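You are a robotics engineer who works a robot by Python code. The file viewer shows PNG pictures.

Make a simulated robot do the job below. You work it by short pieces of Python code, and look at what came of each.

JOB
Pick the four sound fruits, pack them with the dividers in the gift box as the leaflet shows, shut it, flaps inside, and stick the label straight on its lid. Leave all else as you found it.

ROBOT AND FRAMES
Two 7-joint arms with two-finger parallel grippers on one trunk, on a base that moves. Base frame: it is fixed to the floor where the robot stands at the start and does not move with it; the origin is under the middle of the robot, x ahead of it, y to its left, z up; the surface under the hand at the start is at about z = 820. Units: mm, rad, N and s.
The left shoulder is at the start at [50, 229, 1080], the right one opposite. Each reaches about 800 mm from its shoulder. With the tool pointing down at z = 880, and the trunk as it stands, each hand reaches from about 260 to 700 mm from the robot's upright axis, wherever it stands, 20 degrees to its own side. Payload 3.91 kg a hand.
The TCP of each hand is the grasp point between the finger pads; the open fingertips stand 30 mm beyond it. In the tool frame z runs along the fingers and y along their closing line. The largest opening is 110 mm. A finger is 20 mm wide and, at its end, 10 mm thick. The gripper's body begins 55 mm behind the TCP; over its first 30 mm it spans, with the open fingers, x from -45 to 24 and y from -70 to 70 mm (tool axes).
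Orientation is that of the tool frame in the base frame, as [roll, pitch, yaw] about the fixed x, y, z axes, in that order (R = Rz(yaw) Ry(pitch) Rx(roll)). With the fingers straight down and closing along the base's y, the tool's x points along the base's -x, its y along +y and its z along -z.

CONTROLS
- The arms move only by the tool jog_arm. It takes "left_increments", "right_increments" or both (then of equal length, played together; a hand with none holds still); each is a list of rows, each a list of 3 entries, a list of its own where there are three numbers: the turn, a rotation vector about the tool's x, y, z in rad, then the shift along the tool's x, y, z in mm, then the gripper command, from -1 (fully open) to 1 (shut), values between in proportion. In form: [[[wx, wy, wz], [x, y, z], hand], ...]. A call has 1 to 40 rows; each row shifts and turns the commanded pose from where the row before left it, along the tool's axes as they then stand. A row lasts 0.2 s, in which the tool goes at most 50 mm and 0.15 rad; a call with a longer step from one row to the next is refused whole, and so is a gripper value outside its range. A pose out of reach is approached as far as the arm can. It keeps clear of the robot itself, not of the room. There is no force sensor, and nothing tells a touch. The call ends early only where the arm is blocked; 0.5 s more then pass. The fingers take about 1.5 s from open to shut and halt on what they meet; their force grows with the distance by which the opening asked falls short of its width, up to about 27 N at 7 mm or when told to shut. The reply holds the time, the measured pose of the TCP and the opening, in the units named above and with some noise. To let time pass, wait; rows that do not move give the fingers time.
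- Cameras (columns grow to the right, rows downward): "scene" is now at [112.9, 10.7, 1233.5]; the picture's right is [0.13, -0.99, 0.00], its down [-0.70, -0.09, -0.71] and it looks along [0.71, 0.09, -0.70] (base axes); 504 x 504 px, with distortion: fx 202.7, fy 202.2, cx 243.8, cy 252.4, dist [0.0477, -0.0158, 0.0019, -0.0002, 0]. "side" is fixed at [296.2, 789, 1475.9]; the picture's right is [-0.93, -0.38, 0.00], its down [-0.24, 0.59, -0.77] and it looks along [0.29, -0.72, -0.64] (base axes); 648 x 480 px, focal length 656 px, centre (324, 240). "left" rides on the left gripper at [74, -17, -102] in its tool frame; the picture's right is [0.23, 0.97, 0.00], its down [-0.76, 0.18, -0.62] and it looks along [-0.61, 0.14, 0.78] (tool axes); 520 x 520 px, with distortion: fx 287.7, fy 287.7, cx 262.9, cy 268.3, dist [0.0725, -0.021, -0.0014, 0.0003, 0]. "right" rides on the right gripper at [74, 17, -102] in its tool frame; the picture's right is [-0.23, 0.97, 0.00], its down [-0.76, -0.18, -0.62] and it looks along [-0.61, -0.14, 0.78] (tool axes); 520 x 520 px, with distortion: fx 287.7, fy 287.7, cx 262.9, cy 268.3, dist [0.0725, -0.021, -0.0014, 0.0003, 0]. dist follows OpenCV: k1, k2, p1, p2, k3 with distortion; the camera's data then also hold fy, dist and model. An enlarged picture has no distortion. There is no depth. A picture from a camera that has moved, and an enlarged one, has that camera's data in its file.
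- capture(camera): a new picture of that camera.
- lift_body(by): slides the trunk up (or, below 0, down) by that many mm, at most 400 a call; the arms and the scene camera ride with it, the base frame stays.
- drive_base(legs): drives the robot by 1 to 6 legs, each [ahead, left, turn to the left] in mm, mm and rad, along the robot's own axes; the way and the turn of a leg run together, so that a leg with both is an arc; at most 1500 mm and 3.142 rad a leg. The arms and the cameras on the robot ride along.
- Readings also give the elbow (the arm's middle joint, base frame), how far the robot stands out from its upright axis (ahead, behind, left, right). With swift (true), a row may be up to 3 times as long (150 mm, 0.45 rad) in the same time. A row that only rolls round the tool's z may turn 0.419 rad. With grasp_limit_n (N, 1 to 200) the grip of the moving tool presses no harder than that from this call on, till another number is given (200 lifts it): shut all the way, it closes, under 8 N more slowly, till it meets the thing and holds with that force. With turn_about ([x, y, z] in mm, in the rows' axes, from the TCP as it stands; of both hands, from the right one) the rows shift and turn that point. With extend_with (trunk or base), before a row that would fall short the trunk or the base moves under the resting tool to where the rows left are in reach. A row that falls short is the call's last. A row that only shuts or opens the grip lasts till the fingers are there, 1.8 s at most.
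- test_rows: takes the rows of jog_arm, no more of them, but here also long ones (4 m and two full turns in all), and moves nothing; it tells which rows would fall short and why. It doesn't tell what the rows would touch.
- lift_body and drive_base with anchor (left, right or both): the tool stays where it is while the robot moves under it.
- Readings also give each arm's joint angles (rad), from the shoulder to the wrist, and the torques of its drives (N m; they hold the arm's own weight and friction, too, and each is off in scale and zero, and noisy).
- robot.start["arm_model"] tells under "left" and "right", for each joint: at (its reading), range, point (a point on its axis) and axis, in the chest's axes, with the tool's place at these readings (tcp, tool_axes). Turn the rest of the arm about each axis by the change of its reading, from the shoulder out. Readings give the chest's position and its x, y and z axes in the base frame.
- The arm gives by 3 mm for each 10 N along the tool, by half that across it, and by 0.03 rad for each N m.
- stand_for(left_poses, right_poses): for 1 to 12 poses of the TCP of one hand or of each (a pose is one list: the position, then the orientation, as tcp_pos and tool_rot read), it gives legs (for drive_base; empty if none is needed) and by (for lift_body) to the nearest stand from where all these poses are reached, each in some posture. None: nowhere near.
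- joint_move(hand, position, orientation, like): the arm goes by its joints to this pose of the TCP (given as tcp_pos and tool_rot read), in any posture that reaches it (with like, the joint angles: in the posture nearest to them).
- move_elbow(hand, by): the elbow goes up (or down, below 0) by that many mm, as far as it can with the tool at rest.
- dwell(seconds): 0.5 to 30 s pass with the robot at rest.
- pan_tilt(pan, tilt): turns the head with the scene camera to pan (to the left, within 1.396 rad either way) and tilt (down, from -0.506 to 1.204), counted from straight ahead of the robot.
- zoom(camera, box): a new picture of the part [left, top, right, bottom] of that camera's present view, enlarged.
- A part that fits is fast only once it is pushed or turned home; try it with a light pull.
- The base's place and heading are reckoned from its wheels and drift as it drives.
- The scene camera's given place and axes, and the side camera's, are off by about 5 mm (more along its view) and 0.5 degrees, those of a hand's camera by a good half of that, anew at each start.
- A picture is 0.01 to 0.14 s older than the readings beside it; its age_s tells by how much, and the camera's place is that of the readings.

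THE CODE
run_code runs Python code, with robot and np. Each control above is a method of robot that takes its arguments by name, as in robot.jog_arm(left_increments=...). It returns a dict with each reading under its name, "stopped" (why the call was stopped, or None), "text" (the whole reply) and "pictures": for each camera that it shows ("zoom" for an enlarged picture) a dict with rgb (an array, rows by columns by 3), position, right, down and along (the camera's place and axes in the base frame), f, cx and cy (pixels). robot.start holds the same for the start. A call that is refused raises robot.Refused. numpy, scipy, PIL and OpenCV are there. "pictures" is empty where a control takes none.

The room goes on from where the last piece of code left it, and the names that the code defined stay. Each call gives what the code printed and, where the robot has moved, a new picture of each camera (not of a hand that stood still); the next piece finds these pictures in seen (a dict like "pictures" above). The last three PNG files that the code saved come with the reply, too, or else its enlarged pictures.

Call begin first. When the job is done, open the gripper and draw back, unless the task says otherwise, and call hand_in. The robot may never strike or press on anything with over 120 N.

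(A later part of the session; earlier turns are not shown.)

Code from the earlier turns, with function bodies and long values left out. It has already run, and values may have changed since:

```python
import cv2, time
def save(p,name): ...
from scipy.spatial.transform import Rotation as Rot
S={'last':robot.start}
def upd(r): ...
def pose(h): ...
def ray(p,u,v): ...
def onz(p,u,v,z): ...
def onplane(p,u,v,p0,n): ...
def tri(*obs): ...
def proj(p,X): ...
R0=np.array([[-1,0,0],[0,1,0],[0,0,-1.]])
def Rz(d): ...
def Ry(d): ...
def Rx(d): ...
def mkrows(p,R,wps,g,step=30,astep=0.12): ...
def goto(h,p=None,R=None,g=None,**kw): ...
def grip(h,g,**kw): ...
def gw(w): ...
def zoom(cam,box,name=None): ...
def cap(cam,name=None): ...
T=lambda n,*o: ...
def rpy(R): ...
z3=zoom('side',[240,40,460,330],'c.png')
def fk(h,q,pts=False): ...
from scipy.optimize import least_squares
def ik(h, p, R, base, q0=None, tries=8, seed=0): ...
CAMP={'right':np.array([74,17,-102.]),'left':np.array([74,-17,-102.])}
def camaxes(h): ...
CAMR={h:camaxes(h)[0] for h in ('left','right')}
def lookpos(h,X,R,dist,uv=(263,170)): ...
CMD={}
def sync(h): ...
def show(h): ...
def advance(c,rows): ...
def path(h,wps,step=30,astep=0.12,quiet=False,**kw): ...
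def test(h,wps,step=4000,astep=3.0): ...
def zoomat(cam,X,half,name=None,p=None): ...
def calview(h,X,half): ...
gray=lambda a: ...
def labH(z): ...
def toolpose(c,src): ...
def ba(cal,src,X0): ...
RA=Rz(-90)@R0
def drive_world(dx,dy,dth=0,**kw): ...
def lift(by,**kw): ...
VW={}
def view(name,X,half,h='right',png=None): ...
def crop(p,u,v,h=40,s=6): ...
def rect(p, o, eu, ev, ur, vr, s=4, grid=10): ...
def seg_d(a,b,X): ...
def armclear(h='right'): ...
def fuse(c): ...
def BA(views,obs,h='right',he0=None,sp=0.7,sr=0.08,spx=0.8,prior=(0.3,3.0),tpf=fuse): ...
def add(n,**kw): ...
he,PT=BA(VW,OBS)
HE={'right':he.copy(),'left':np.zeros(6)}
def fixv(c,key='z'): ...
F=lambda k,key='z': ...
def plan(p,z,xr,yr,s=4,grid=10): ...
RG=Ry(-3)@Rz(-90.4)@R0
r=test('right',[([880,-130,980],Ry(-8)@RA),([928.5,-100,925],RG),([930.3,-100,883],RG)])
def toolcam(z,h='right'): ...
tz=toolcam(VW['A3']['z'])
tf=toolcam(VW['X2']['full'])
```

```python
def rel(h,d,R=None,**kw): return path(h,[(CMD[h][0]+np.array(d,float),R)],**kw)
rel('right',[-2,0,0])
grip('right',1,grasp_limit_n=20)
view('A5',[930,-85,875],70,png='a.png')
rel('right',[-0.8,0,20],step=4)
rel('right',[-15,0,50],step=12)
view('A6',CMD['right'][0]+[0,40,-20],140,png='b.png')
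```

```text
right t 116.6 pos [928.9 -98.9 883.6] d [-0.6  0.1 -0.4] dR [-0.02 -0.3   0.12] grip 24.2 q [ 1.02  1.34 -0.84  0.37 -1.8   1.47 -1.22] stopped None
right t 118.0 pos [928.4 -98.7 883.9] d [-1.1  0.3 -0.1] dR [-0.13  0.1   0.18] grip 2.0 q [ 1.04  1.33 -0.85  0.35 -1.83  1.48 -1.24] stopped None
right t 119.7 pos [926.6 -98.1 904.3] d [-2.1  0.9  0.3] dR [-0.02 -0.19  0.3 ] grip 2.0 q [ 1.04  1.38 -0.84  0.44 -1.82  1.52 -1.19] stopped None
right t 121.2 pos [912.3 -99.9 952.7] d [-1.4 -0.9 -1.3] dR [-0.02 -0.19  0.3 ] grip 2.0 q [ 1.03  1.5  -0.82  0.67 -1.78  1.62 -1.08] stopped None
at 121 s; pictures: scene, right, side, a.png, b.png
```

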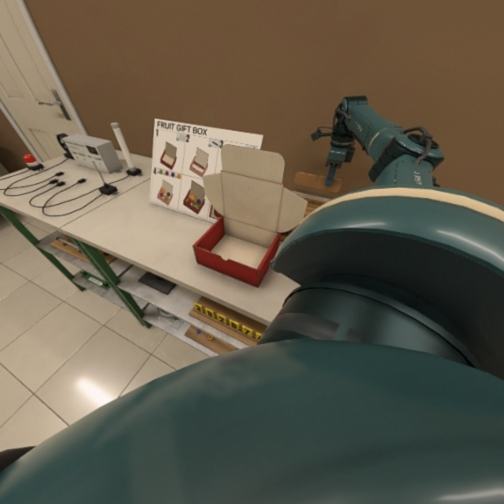

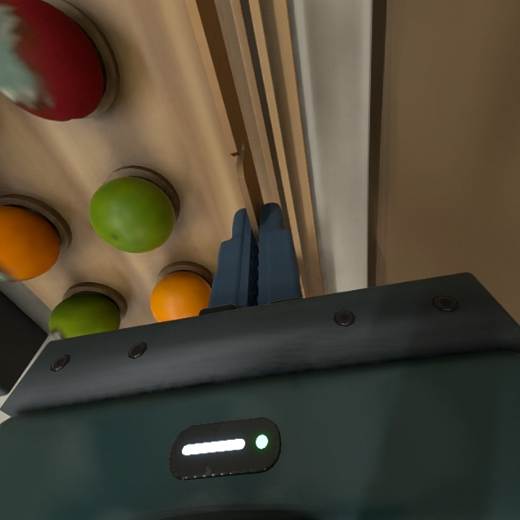

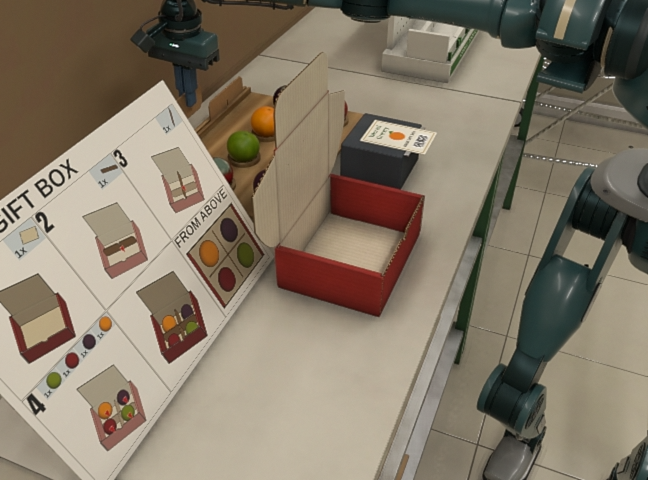

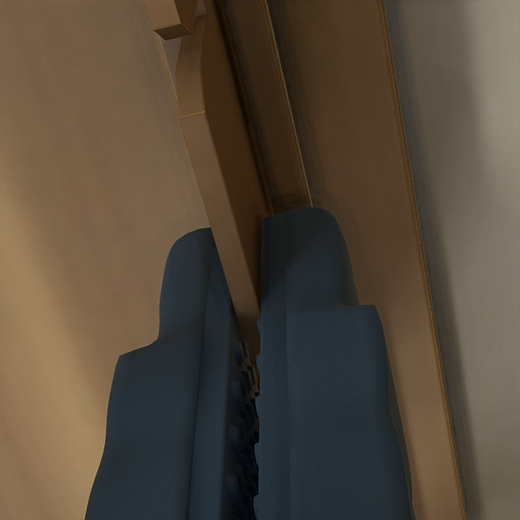

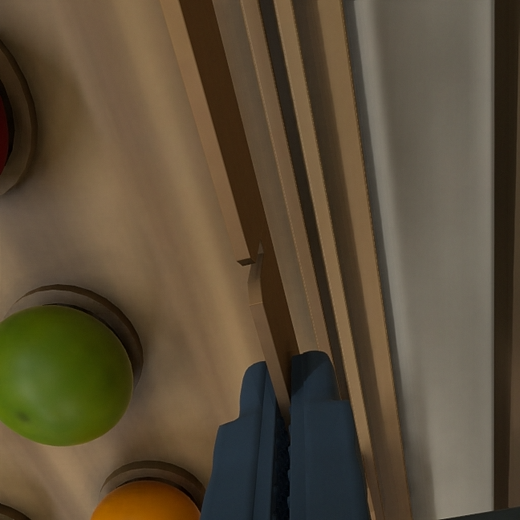

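```python
RP=Rz(-90.5)@R0
path('right',[([800,-240,1020],RA)],step=25)
lift(125)
wps=[([580,-200,1145],RA),([539.5,33,1120],RP),([539.5,33,970],RP)]
r=test('right',wps+[([539.5,33,877],RP)])
if 'every row' in r['text']:
    path('right',wps[:2],step=25); armclear()
    path('right',wps[2:],step=20); armclear()
    view('P1',[539.5,72,900],170,png='a.png')
    zs1=zoomat('side',[539,72,925],65,'b.png'); zc1=zoomat('scene',[539,72,900],42,'c.png')
```

```text
right t 123.2 pos [ 798.3 -239.9 1017.1] d [-1.7  0.1 -2.9] dR [ 0.06 -0.09 -0.05] grip 2.0 q [ 1.02  2.23 -1.24  1.43 -1.23  1.5  -0.98] stopped None
chest [86.4, -192.8, 1246.3] None
every row is in reach
right t 129.6 pos [ 539.5   31.8 1118.5] d [-0.  -1.2 -1.5] dR [-0.23 -0.26  0.34] grip 2.0 q [ 1.09  1.6  -0.88  2.17 -1.44  1.74  0.37] stopped None
elbow [ 625. -251. 1256.] wrist [ 539.   32. 1308.] lid dist: upper 277 fore 199
right t 131.6 pos [540.2  30.3 966.3] d [ 0.7 -2.7 -3.7] dR [-0.23 -0.26  0.34] grip 2.0 q [ 0.8   1.57 -1.13  2.14 -1.75  1.3   0.38] stopped None
elbow [ 626. -245. 1242.] wrist [ 540.   30. 1156.] lid dist: upper 266 fore 91
at 132 s; pictures: scene, right, left, side, a.png, b.png, c.png
```

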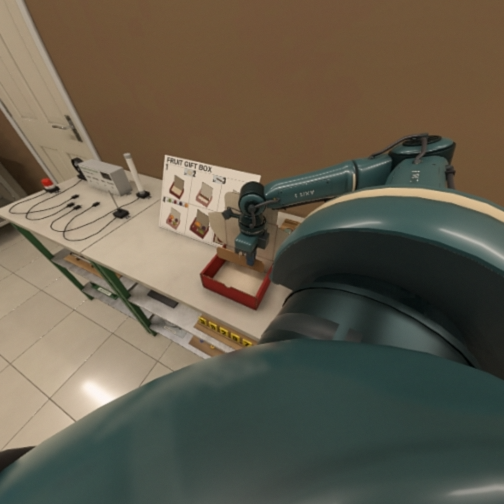

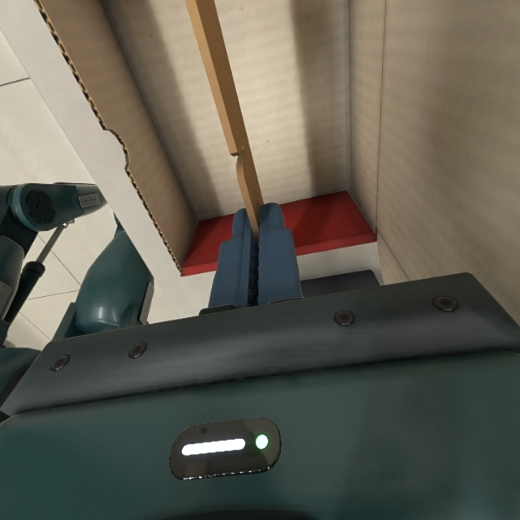

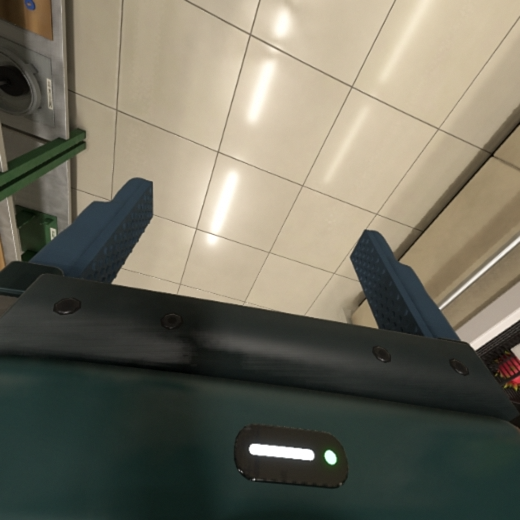

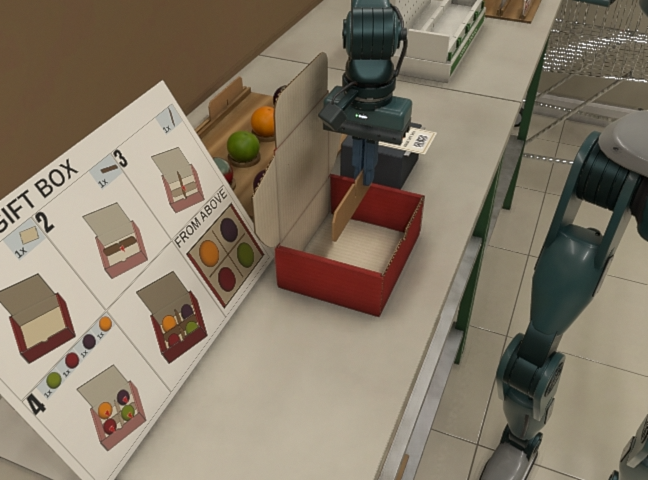

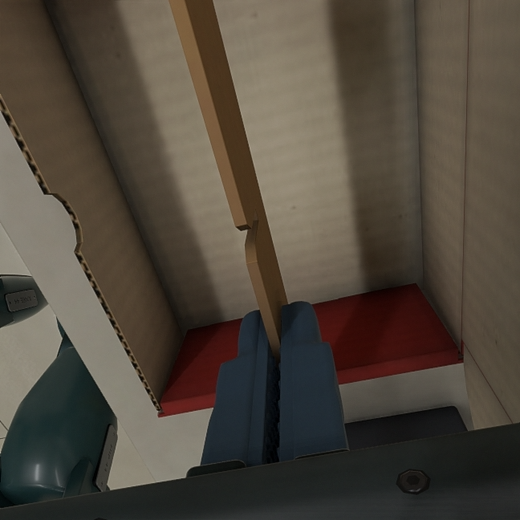

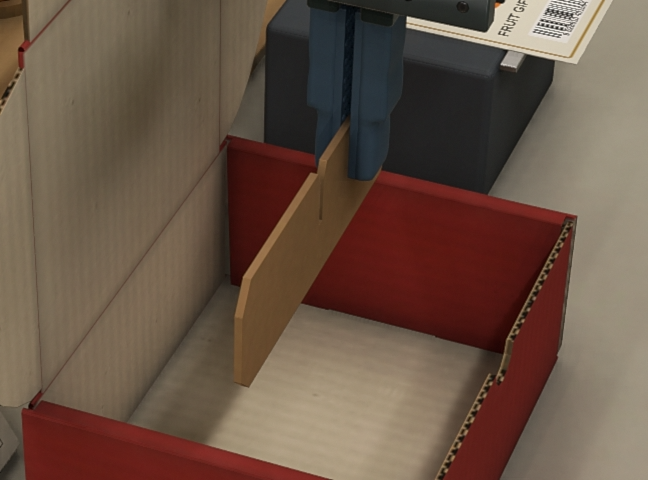

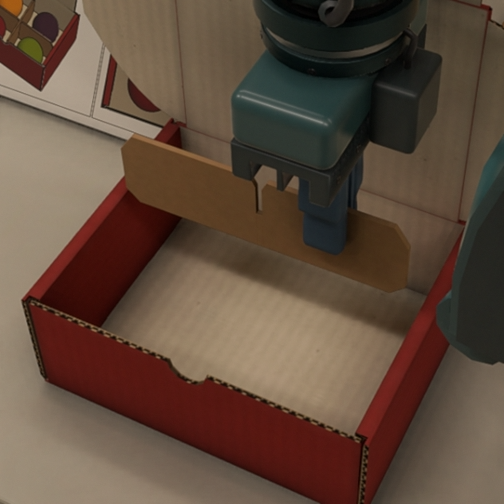

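```python
def campose(z,x):
    Rc=np.array([z['right'],z['down'],z['along']]).T; Rc=Rot.from_rotvec(np.radians(x[:3])).as_matrix()@Rc
    q=dict(z); q.update(position=np.array(z['position'])+x[3:],right=Rc[:,0],down=Rc[:,1],along=Rc[:,2]); return q
def register(obs,sr=0.7,st=7):
    f=lambda x: np.r_[np.concatenate([(proj(campose(z,x),X)-uv)/1.5 for z,X,uv in obs]),x[:3]/sr,x[3:]/st]
    s=least_squares(f,np.zeros(6)); print('reg',s.x,'res px',np.round(s.fun[:-6]*1.5,1)); return s.x
FLo=np.array([462.5,173,893.3]); FRo=np.array([461,-27,893.3]); BLo=np.array([618,171.8,893.]); BRo=np.array([616.3,-28.2,893.])
xs=register([(zs1,FRo,(577,216)),(zs1,BRo,(228,135)),(zs1,BLo,(22,410)),(z3,FLo,(378,394)),(z3,FLo*[1,1,0]+[0,0,820],(374,459)),(z3,BLo*[1,1,0]+[0,0,820],(203,407))])
xc=register([(zc1,FLo,(22,300)),(zc1,FRo,(365,440)),(zc1,BLo,(171,120)),(zc1,BRo,(467,222)),(zc1,FLo*[1,1,0]+[0,0,820],(45,381))])
save(rect(campose(zc1,xc),[538,0,0],[0,-1,0],[0,0,1],(-175,35),(890,990),4.5),'a.png')
save(rect(campose(zs1,xs),[538,0,0],[0,-1,0],[0,0,1],(-175,35),(890,990),4.5),'b.png')
save(rect(F('P1','full'),[541.5,0,0],[0,-1,0],[0,0,1],(-175,35),(890,990),4.5),'c.png')
T('left bottom',(campose(zc1,xc),133,200),(campose(zs1,xs),250,386))
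T('left top',(campose(zc1,xc),131,138),(campose(zs1,xs),250,281))
T('notch bottom',(campose(zc1,xc),259,212),(campose(zs1,xs),322,220))
```

```text
reg [-0.145  0.133  0.116 -0.182 -5.165 -3.86 ] res px [-0.   0.1 -0.3 -0.3  0.8 -0.1 -0.2 -0.4 -1.5 -0.2  0.5  1.4]
reg [ 0.665  0.425 -0.507 -8.175 -8.217 13.095] res px [ 1.1  0.8 -1.  -1.1 -4.8  1.1  5.1  1.8 -0.6 -2.4]
left bottom [537.786 146.568 910.919] [0.313 0.313]
left top [540.178 144.134 957.31 ] [1.257 1.257]
notch bottom [539.937  68.402 933.698] [1.13 1.13]
at 132 s; pictures: a.png, b.png, c.png
```

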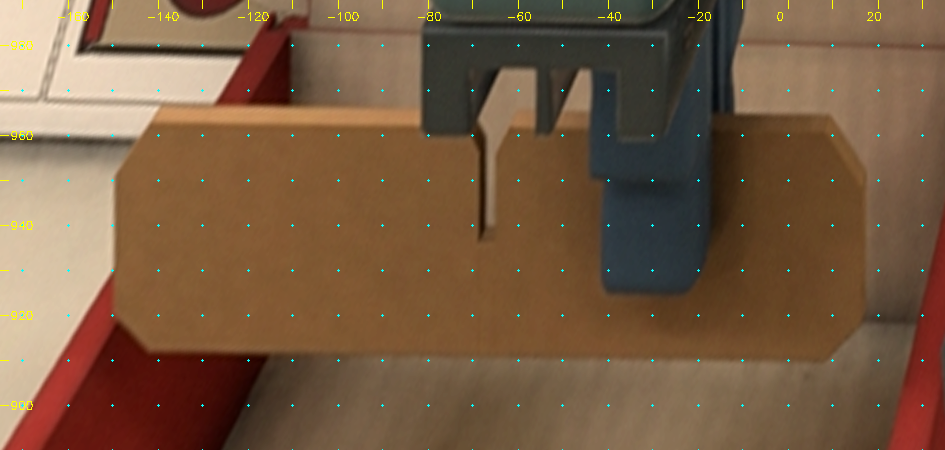

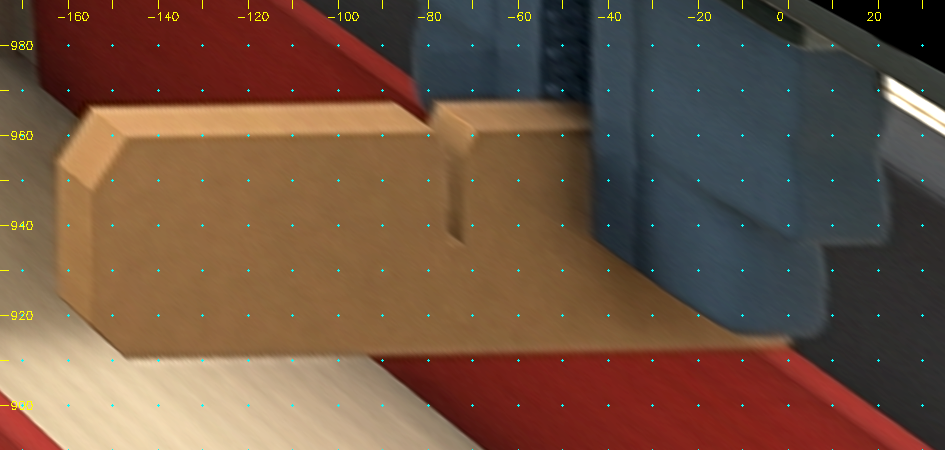

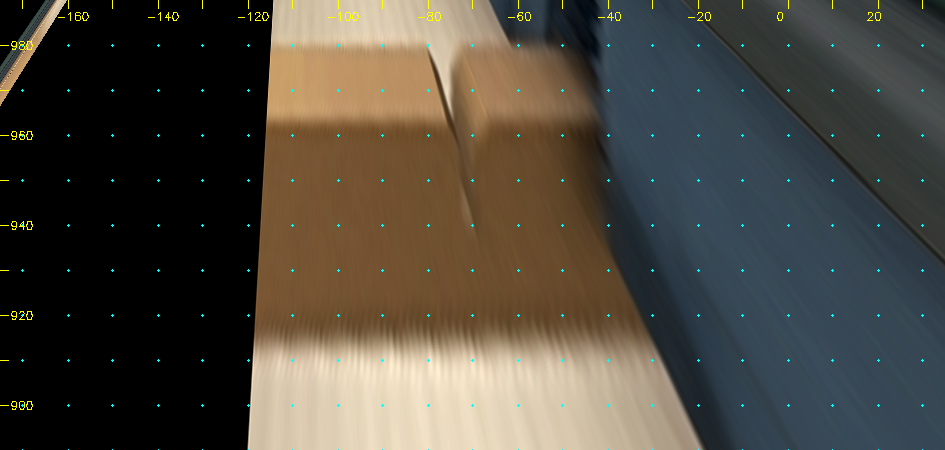

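```python
rel('right',[0,2,-50],step=15); armclear()
rel('right',[0,0,-32],step=8); armclear()
view('P2',[539.5,60,850],170,png='a.png')
zs1=zoomat('side',[539,72,860],60,'b.png'); zc1=zoomat('scene',[539,72,860],42,'c.png')
```

```text
right t 132.8 pos [540.5  34.2 919.2] d [ 1.  -0.8 -0.8] dR [-0.29 -0.2  -0.12] grip 2.0 q [ 0.73  1.5  -1.19  2.07 -1.85  1.2   0.4 ] stopped None
elbow [ 627. -231. 1223.] wrist [ 539.   33. 1109.] lid dist: upper 247 fore 66
right t 134.0 pos [540.3  33.  886.4] d [ 0.8 -2.  -1.6] dR [-0.29 -0.2  -0.12] grip 2.0 q [ 0.68  1.45 -1.22  2.01 -1.92  1.14  0.42] stopped None
elbow [ 627. -222. 1208.] wrist [ 539.   33. 1075.] lid dist: upper 234 fore 59
at 134 s; pictures: scene, right, side, a.png, b.png, c.png
```

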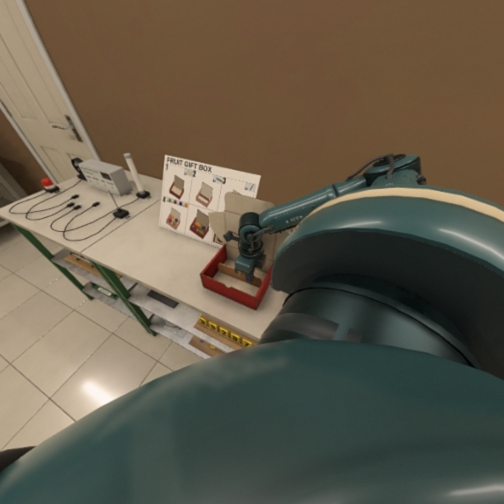

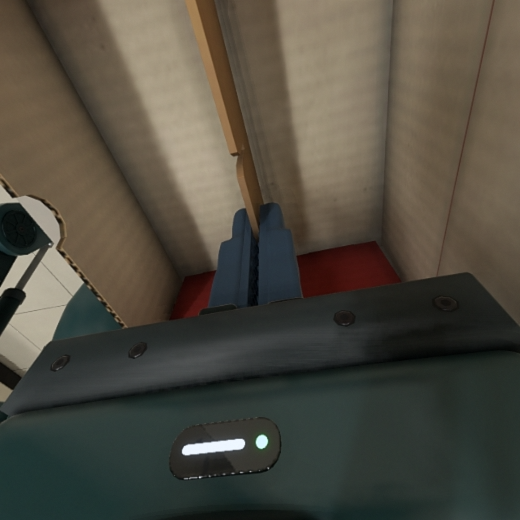

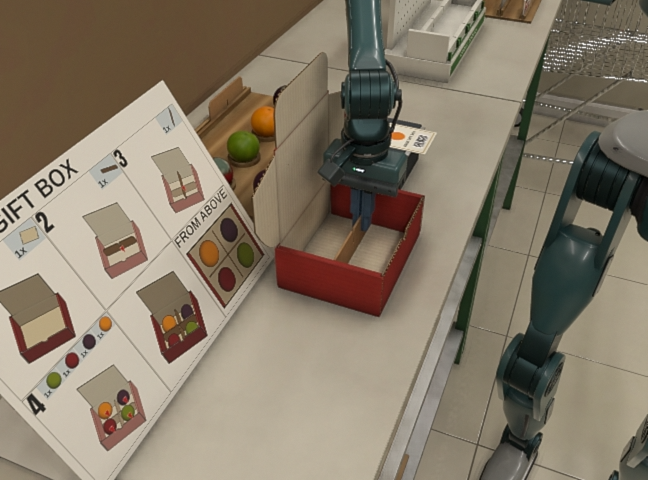

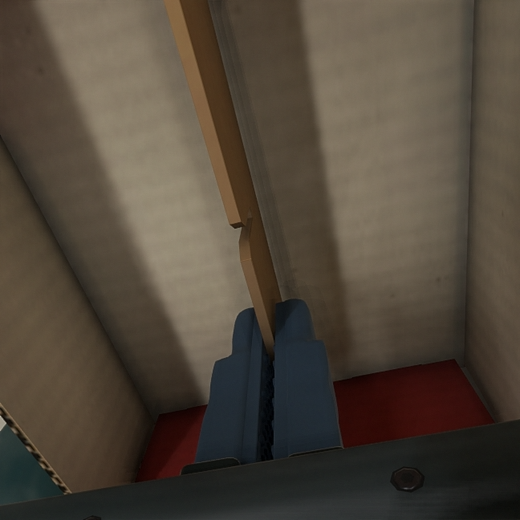

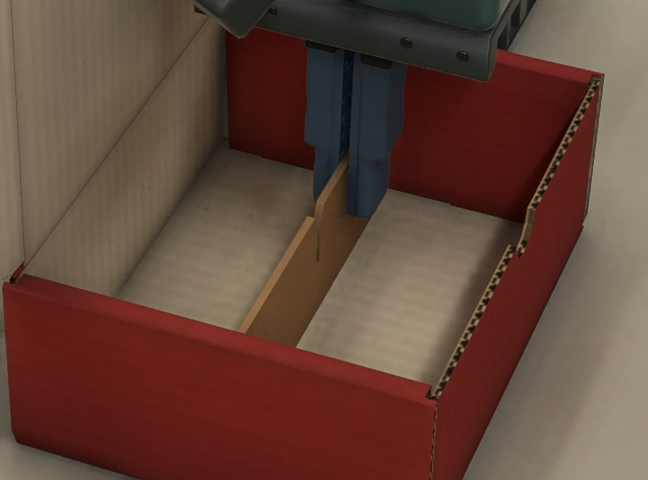

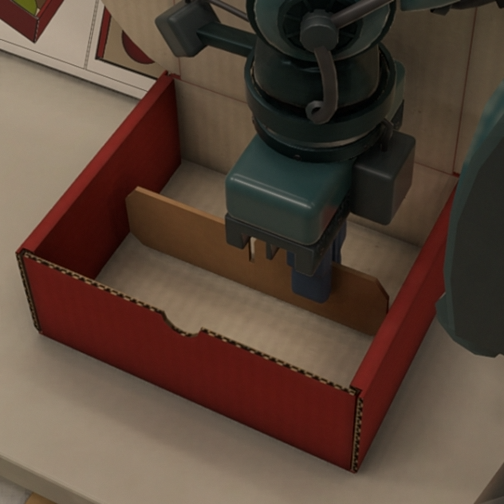

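```python
def track(a,b,box,search=30):
    l,t,r_,bt=box; ga,gb=gray(a).astype(np.float32),gray(b).astype(np.float32)
    L,T_=max(l-search,0),max(t-search,0)
    m=cv2.matchTemplate(gb[T_:bt+search,L:r_+search],ga[t:bt,l:r_],cv2.TM_CCOEFF_NORMED); _,mx,_,(x,y)=cv2.minMaxLoc(m)
    def sub(a,b,c): return 0.5*(a-c)/(a-2*b+c) if a-2*b+c!=0 else 0
    fx=sub(*m[y,x-1:x+2]) if 0<x<m.shape[1]-1 else 0; fy=sub(*m[y-1:y+2,x]) if 0<y<m.shape[0]-1 else 0
    return np.round([x+fx+L-l,y+fy+T_-t,mx],2)
c0=zoomat('scene',[539,72,860],42); h0=zoom('right',[190,110,290,210])
for i in range(6):
    rel('right',[0,0,-2],quiet=True)
    c1=zoomat('scene',[539,72,860],42); h1=zoom('right',[190,110,290,210])
    th=track(h0,h1,(200,195,260,250))
    print(CMD['right'][0][2].round(1),S['last']['right_tcp_pos'],'end',track(c0,c1,(122,182,160,215)),'body',track(c0,c1,(235,200,330,240)),'in hand',th,S['last']['right_joint torques'][:4])
    if np.hypot(*th[:2])>2.5: break
save(c1,'a.png'); save(h1,'b.png')
```

```text
886.0 [539.2, 34.7, 883.1] end [-0.22  2.25  0.99] body [0.08 2.76 0.98] in hand [0.01 0.01 1.  ] [5.36, 6.93, 5.49, 1.88]
884.0 [540.2, 34.6, 881.8] end [0.64 3.78 0.98] body [-0.29  4.21  0.98] in hand [-0.    0.01  1.  ] [5.29, 6.71, 5.25, 1.68]
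882.0 [539.3, 34.1, 878.4] end [0.22 5.96 0.98] body [-0.52  7.07  0.97] in hand [-0.    0.01  1.  ] [5.43, 7.03, 5.43, 1.72]
880.0 [540.2, 33.5, 878.8] end [0.15 6.76 0.97] body [-0.66  8.52  0.95] in hand [0.04 0.13 0.99] [5.01, 7.49, 4.91, 2.06]
878.0 [540.2, 33.4, 878.7] end [0.5  6.9  0.97] body [-0.09  8.74  0.96] in hand [0.08 0.12 0.99] [3.31, 6.09, 3.7, 0.75]
876.0 [540.2, 33.4, 878.7] end [0.44 6.65 0.97] body [-0.22  8.68  0.95] in hand [0.02 0.14 0.99] [2.81, 5.85, 3.2, 0.43]
at 137 s; pictures: scene, right, side, a.png, b.png
```

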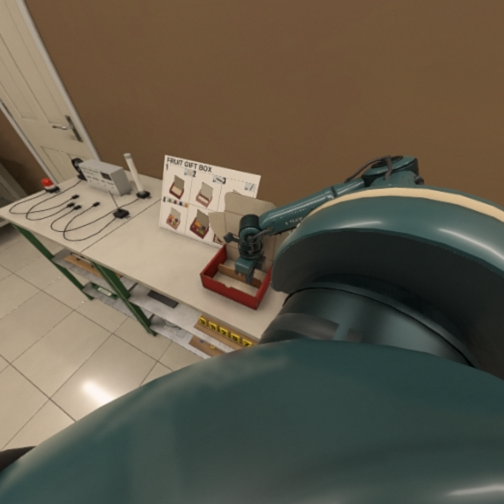

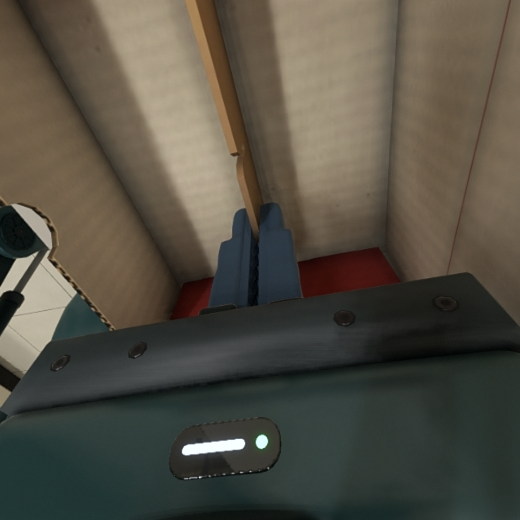

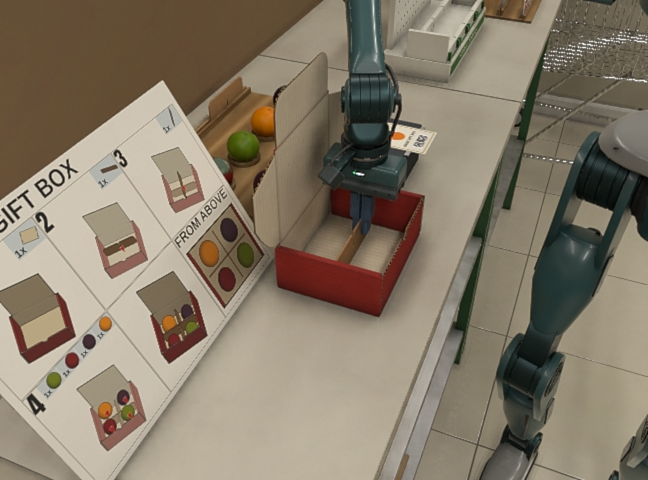

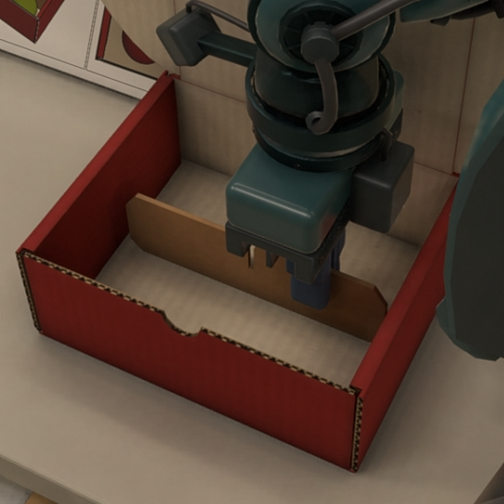

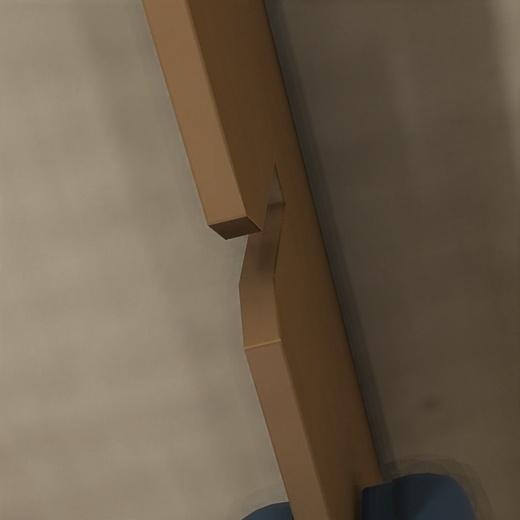

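```python
rel('right',[0,0,3.3]); upd(robot.dwell(seconds=0.5))
c0=zoomat('scene',[539,72,860],42)
grip('right',gw(14)); upd(robot.dwell(seconds=1))
c1=zoomat('scene',[539,72,860],42,'a.png'); print(track(c0,c1,(122,182,160,215)))
h1=zoom('right',[170,110,330,270],'b.png')
```

```text
right t 137.3 pos [540.4  33.3 878.8] d [ 0.9 -1.7 -0.5] dR [ 0.05 -0.26 -0.06] grip 2.0 q [ 0.67  1.44 -1.23  2.   -1.93  1.12  0.41] stopped None
right t 138.3 pos [539.5  32.2 876.8] d [ 0.  -2.8 -2.5] dR [ 0.05 -0.26 -0.18] grip 14.1 q [ 0.66  1.44 -1.23  2.   -1.93  1.12  0.42] stopped None
[ 0.14 -0.01  1.  ]
at 139 s; pictures: scene, right, side, a.png, b.png
```

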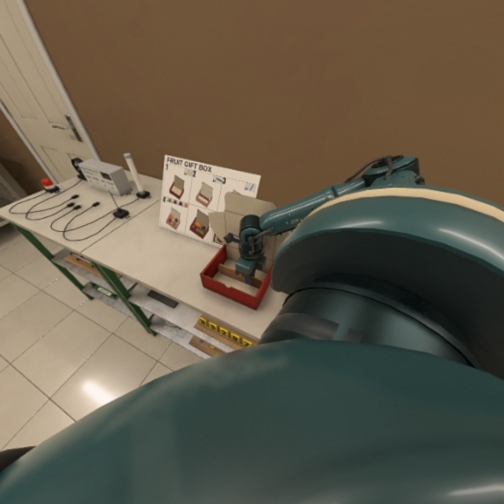

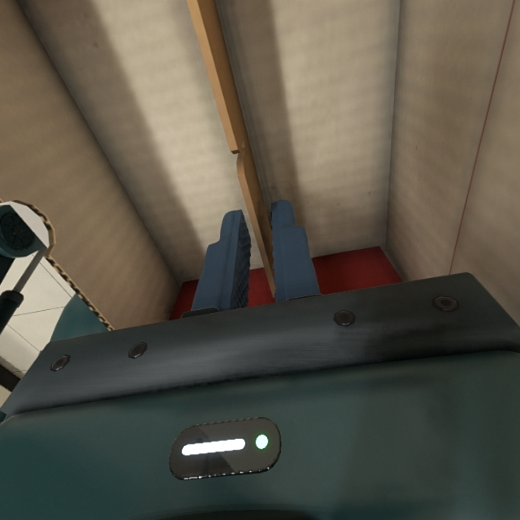

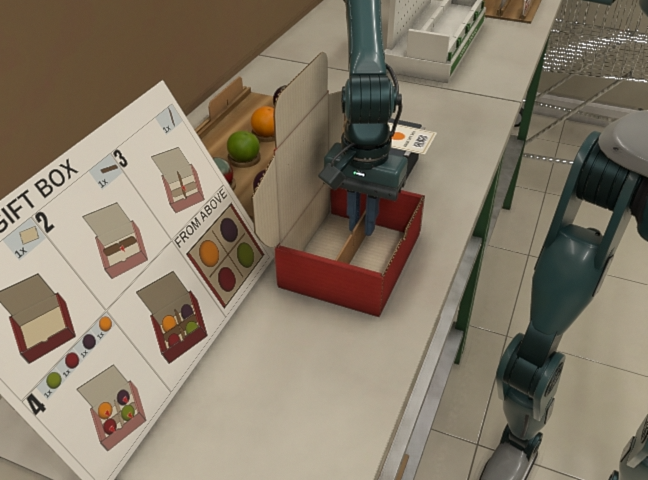

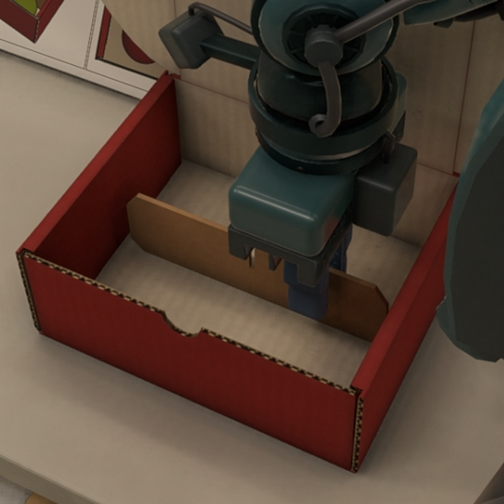

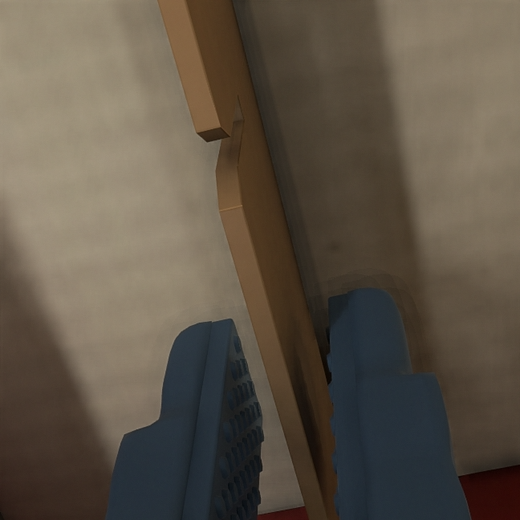

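```python
grip('right',gw(36))
rel('right',[0,0,50],step=10); NOT=np.array([540,72.5,872.]); view('N1',NOT,50,png='a.png')
rel('right',[0,0,40],step=15)
RQ=Rz(-0.5)@R0
path('right',[([539.5,60,975],RQ),([539.5,72.5,960],RQ,gw(60))]); armclear(); upd(robot.dwell(seconds=0.5)); view('N2',NOT,50,png='b.png')
save(np.vstack([plan(F('N1'),873,(525,555),(50,95),16,5),plan(F('N2'),873,(525,555),(50,95),16,5)]),'c.png')
```

```text
right t 139.9 pos [539.3  32.7 877.1] d [-0.2 -2.3 -2.2] dR [ 0.05 -0.26 -0.18] grip 36.2 q [ 0.66  1.44 -1.23  2.   -1.93  1.12  0.42] stopped None
right t 141.3 pos [538.7  34.2 926.3] d [-0.8 -0.8 -3. ] dR [ 0.17 -0.26 -0.06] grip 36.2 q [ 0.72  1.52 -1.16  2.09 -1.84  1.22  0.4 ] stopped None
right t 142.3 pos [539.5  34.1 968.3] d [ 0.  -0.9 -1. ] dR [ 0.05 -0.26 -0.18] grip 36.2 q [ 0.78  1.57 -1.1   2.14 -1.75  1.31  0.39] stopped None
right t 145.9 pos [540.9  69.9 957.4] d [ 1.4 -2.6 -2.6] dR [-0.26 -0.17  0.12] grip 60.3 q [ 0.84  1.42 -1.12  2.02 -1.79  1.37 -1.19] stopped None
elbow [ 630. -210. 1212.] wrist [ 541.   69. 1146.] lid dist: upper 225 fore 78
at 146 s; pictures: scene, right, side, a.png, b.png, c.png
```

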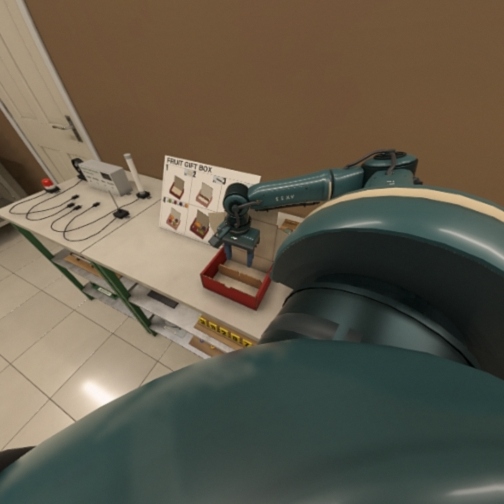

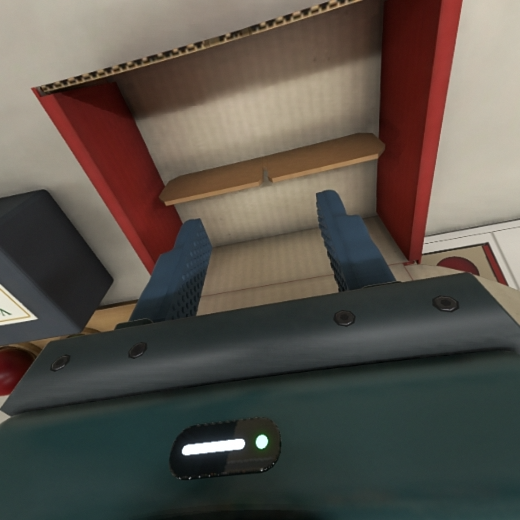

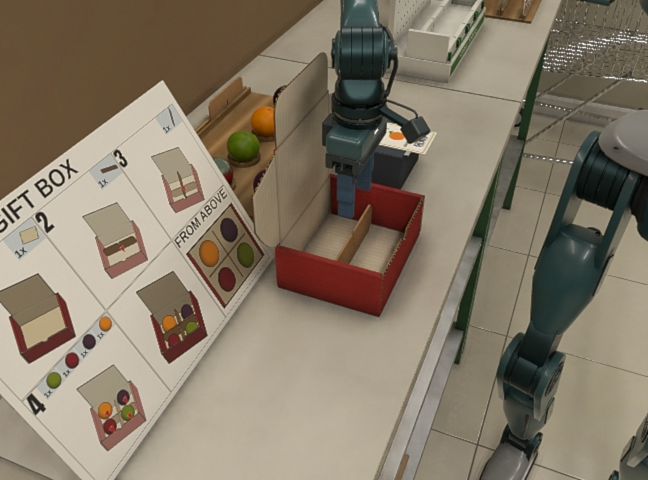

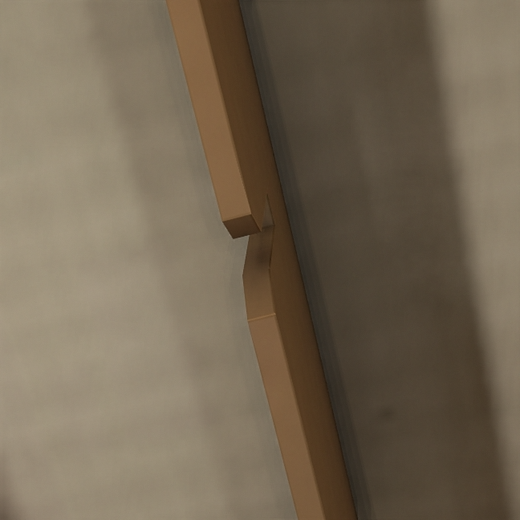

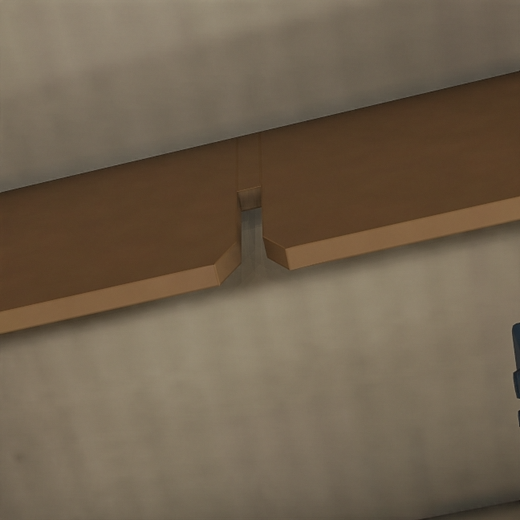

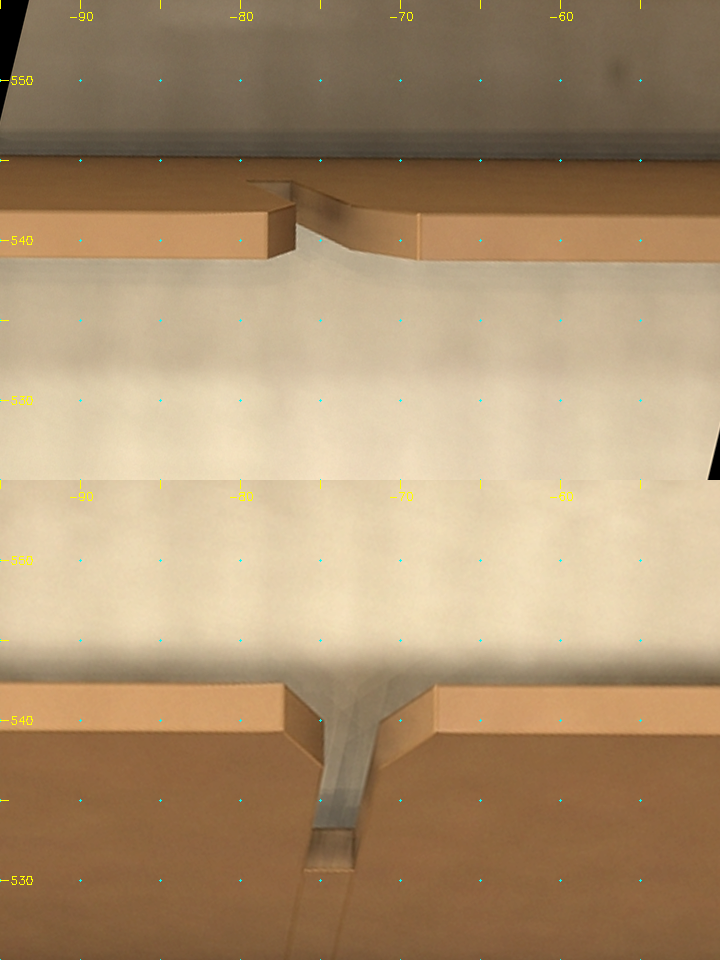

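```python
path('right',[([535,60,1120],RQ,gw(24)),([580,-200,1145],Rz(-45)@R0),([800,-240,1145],RA)],step=35)
lift(-125)
r=test('right',[([880,-255,980],Ry(-8)@RA),([925,-254,930],RG),([927,-254,895],RG)])
if 'every row' in r['text']:
    path('right',[([880,-255,980],Ry(-8)@RA)])
    path('right',[([925,-254,930],RG)],step=15); armclear()
    view('B3',[930,-245,879],70,png='a.png')
    save(plan(F('B3'),879,(905,955),(-300,-200),8),'b.png')
```

```text
right t 150.9 pos [ 800.9 -240.2 1141.2] d [ 0.9 -0.2 -3.8] dR [-0.11  0.15  0.01] grip 23.9 q [ 1.16  2.19 -1.24  1.41 -1.34  1.61 -0.96] stopped None
chest [85.5, -193.1, 1122.2] None
every row is in reach
right t 154.2 pos [ 880.8 -257.3  978.8] d [ 0.8 -2.3 -1.2] dR [ 0.11 -0.06  0.24] grip 23.9 q [ 1.18  2.05 -1.34  1.12 -1.42  1.41 -1.13] stopped None
right t 155.5 pos [ 923.  -254.5  930.5] d [-2.  -0.5  0.5] dR [ 0.32 -0.19  0.18] grip 23.9 q [ 1.18  1.74 -1.43  0.57 -1.34  1.44 -1.39] stopped None
elbow [ 615. -291. 1137.] wrist [ 914. -258. 1120.] lid dist: upper 237 fore 245
at 155 s; pictures: scene, right, left, side, a.png, b.png
```

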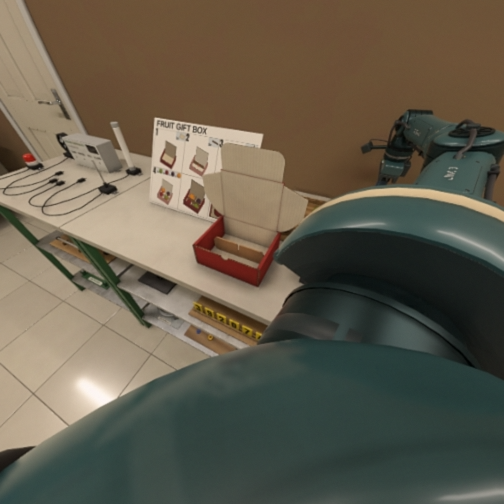

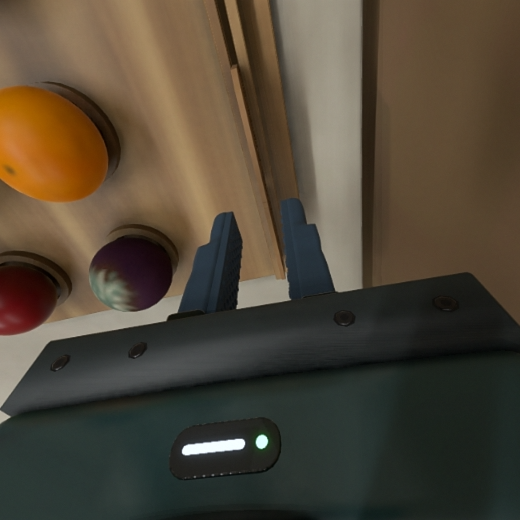

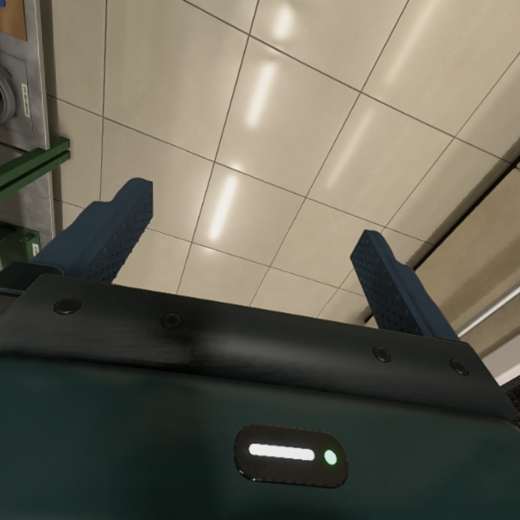

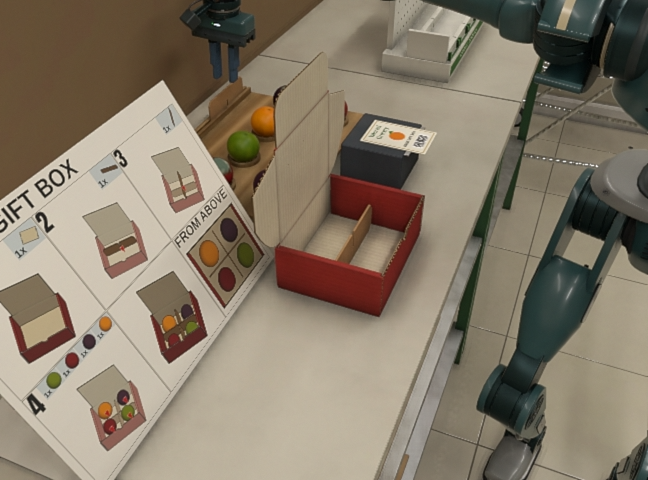

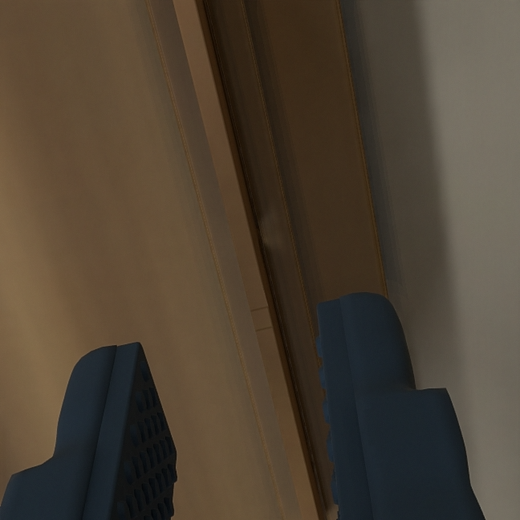

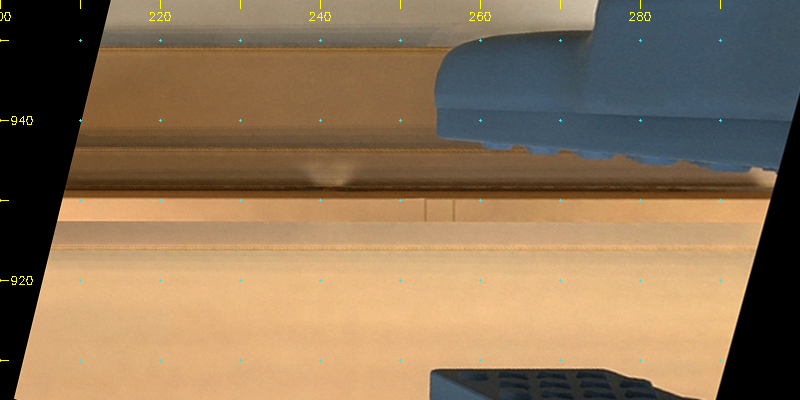

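```python
path('right',[([927.3,-254,894],RG)],step=8)
view('B4',[930,-245,875],70,png='a.png')
grip('right',1,grasp_limit_n=25)
rel('right',[-0.8,0,20],step=4)
rel('right',[-15,0,50],step=12)
view('B5',CMD['right'][0]+[0,20,-40],100,png='b.png')
zoomat('side',CMD['right'][0]+[0,0,-35],45,'c.png');
```

```text
right t 156.9 pos [ 926.6 -256.1  892.9] d [-0.7 -2.1 -1.1] dR [ 0.15 -0.3   0.18] grip 23.9 q [ 1.19  1.7  -1.64  0.52 -1.16  1.34 -1.43] stopped None
right t 157.6 pos [ 926.7 -256.5  892.9] d [-0.6 -2.5 -1.1] dR [ 0.15 -0.3   0.18] grip 2.6 q [ 1.19  1.7  -1.64  0.52 -1.16  1.34 -1.43] stopped None
right t 159.2 pos [ 926.5 -255.1  913.1] d [ 0.  -1.1 -0.9] dR [ 0.15 -0.3   0.07] grip 2.4 q [ 1.18  1.72 -1.52  0.55 -1.26  1.39 -1.4 ] stopped None
right t 160.8 pos [ 909. -254.  963.] d [-2.5 -0.  -1. ] dR [ 0.15 -0.3   0.18] grip 2.4 q [ 1.16  1.84 -1.29  0.75 -1.43  1.52 -1.3 ] stopped None
at 161 s; pictures: scene, right, side, a.png, b.png, c.png
```

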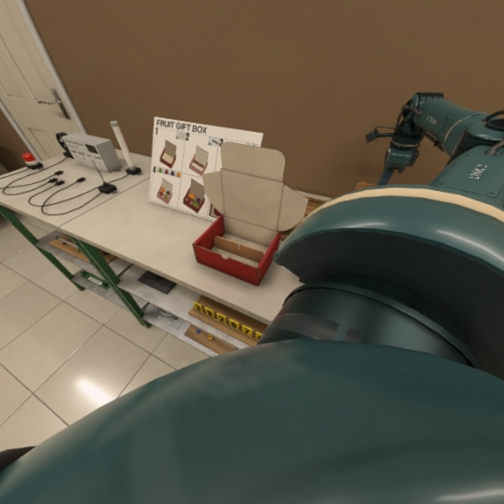

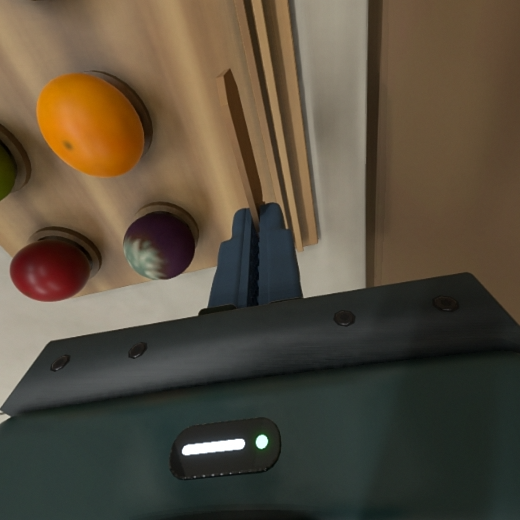

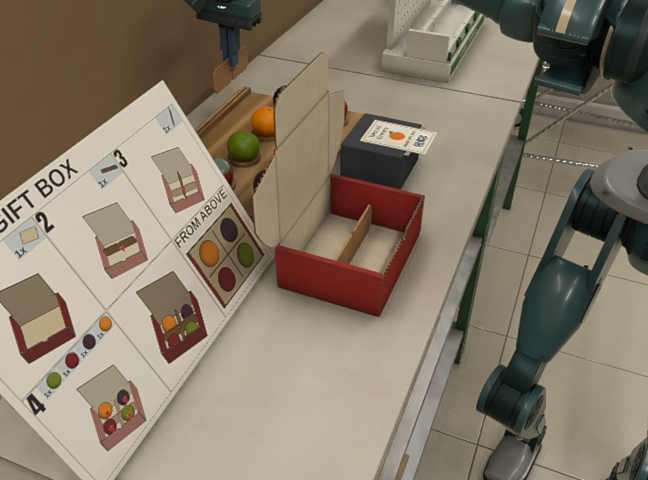

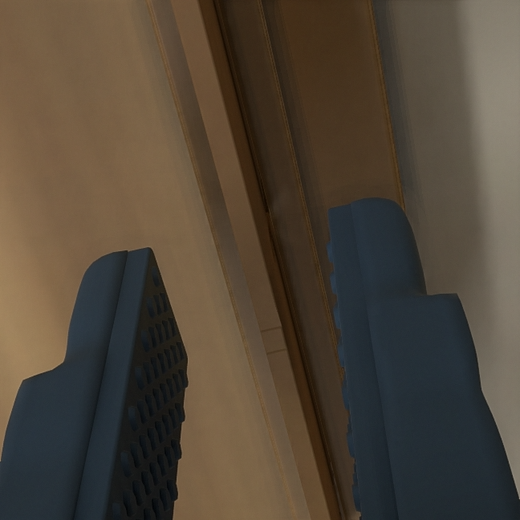

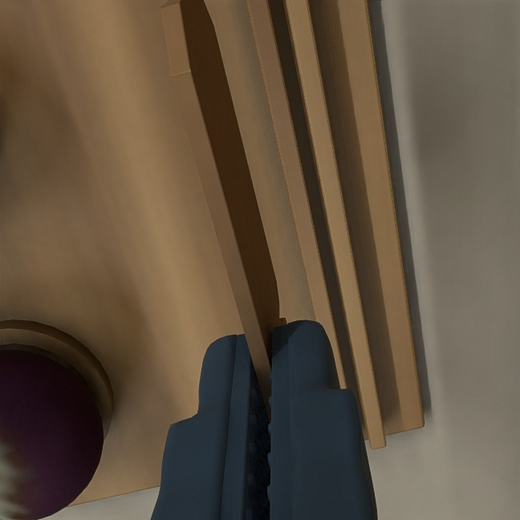

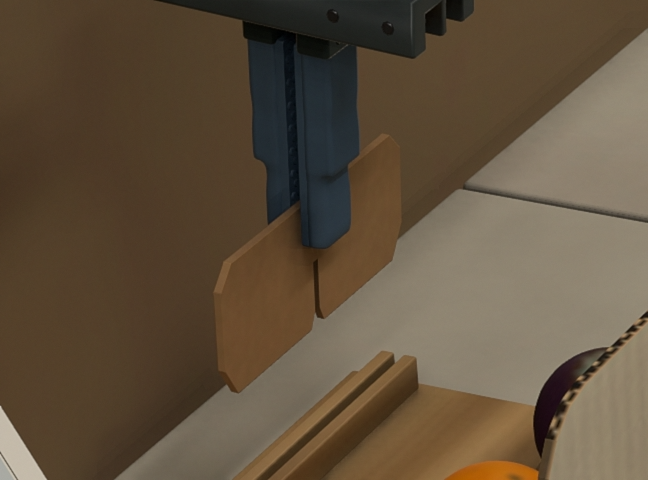

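```python
path('right',[([800,-240,1020],RA)],step=25)
lift(130)
wps=[([570,-200,1150],Rz(-50)@R0),([525,60,1130],RQ),([533,74,1010],RQ),([539.5,74.5,962],RQ)]
r=test('right',wps+[([539.5,73,900],RQ)])
if 'every row' in r['text']:
    path('right',wps[:2],step=25); armclear()
    path('right',wps[2:],step=15); armclear()
    view('Q1',[540,73,890],50,png='a.png')
    zs1=zoomat('side',[540,73,895],45,'b.png'); zc1=zoomat('scene',[539,72,890],42,'c.png')
```

```text
right t 162.3 pos [ 798.6 -239.3 1018.9] d [-1.4  0.7 -1.1] dR [-0.06 -0.09 -0.22] grip 2.4 q [ 1.22  2.19 -1.24  1.43 -1.38  1.63 -0.94] stopped None
chest [87.5, -193.2, 1252.4] None
every row is in reach
right t 169.1 pos [ 523.1   58.8 1130.6] d [-1.9 -1.2  0.6] dR [ 0.2  -0.23 -0.05] grip 2.4 q [ 1.13  1.45 -0.86  2.13 -1.47  1.83 -1.11] stopped None
elbow [ 632. -212. 1242.] wrist [ 524.   58. 1321.] lid dist: upper 242 fore 192
right t 172.2 pos [538.7  75.4 964.7] d [-0.8  0.9  2.7] dR [ 0.03 -0.11  0.18] grip 2.4 q [ 0.85  1.41 -1.13  2.01 -1.79  1.37 -1.18] stopped None
elbow [ 629. -206. 1216.] wrist [ 540.   74. 1153.] lid dist: upper 224 fore 84
at 172 s; pictures: scene, right, left, side, a.png, b.png, c.png
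```

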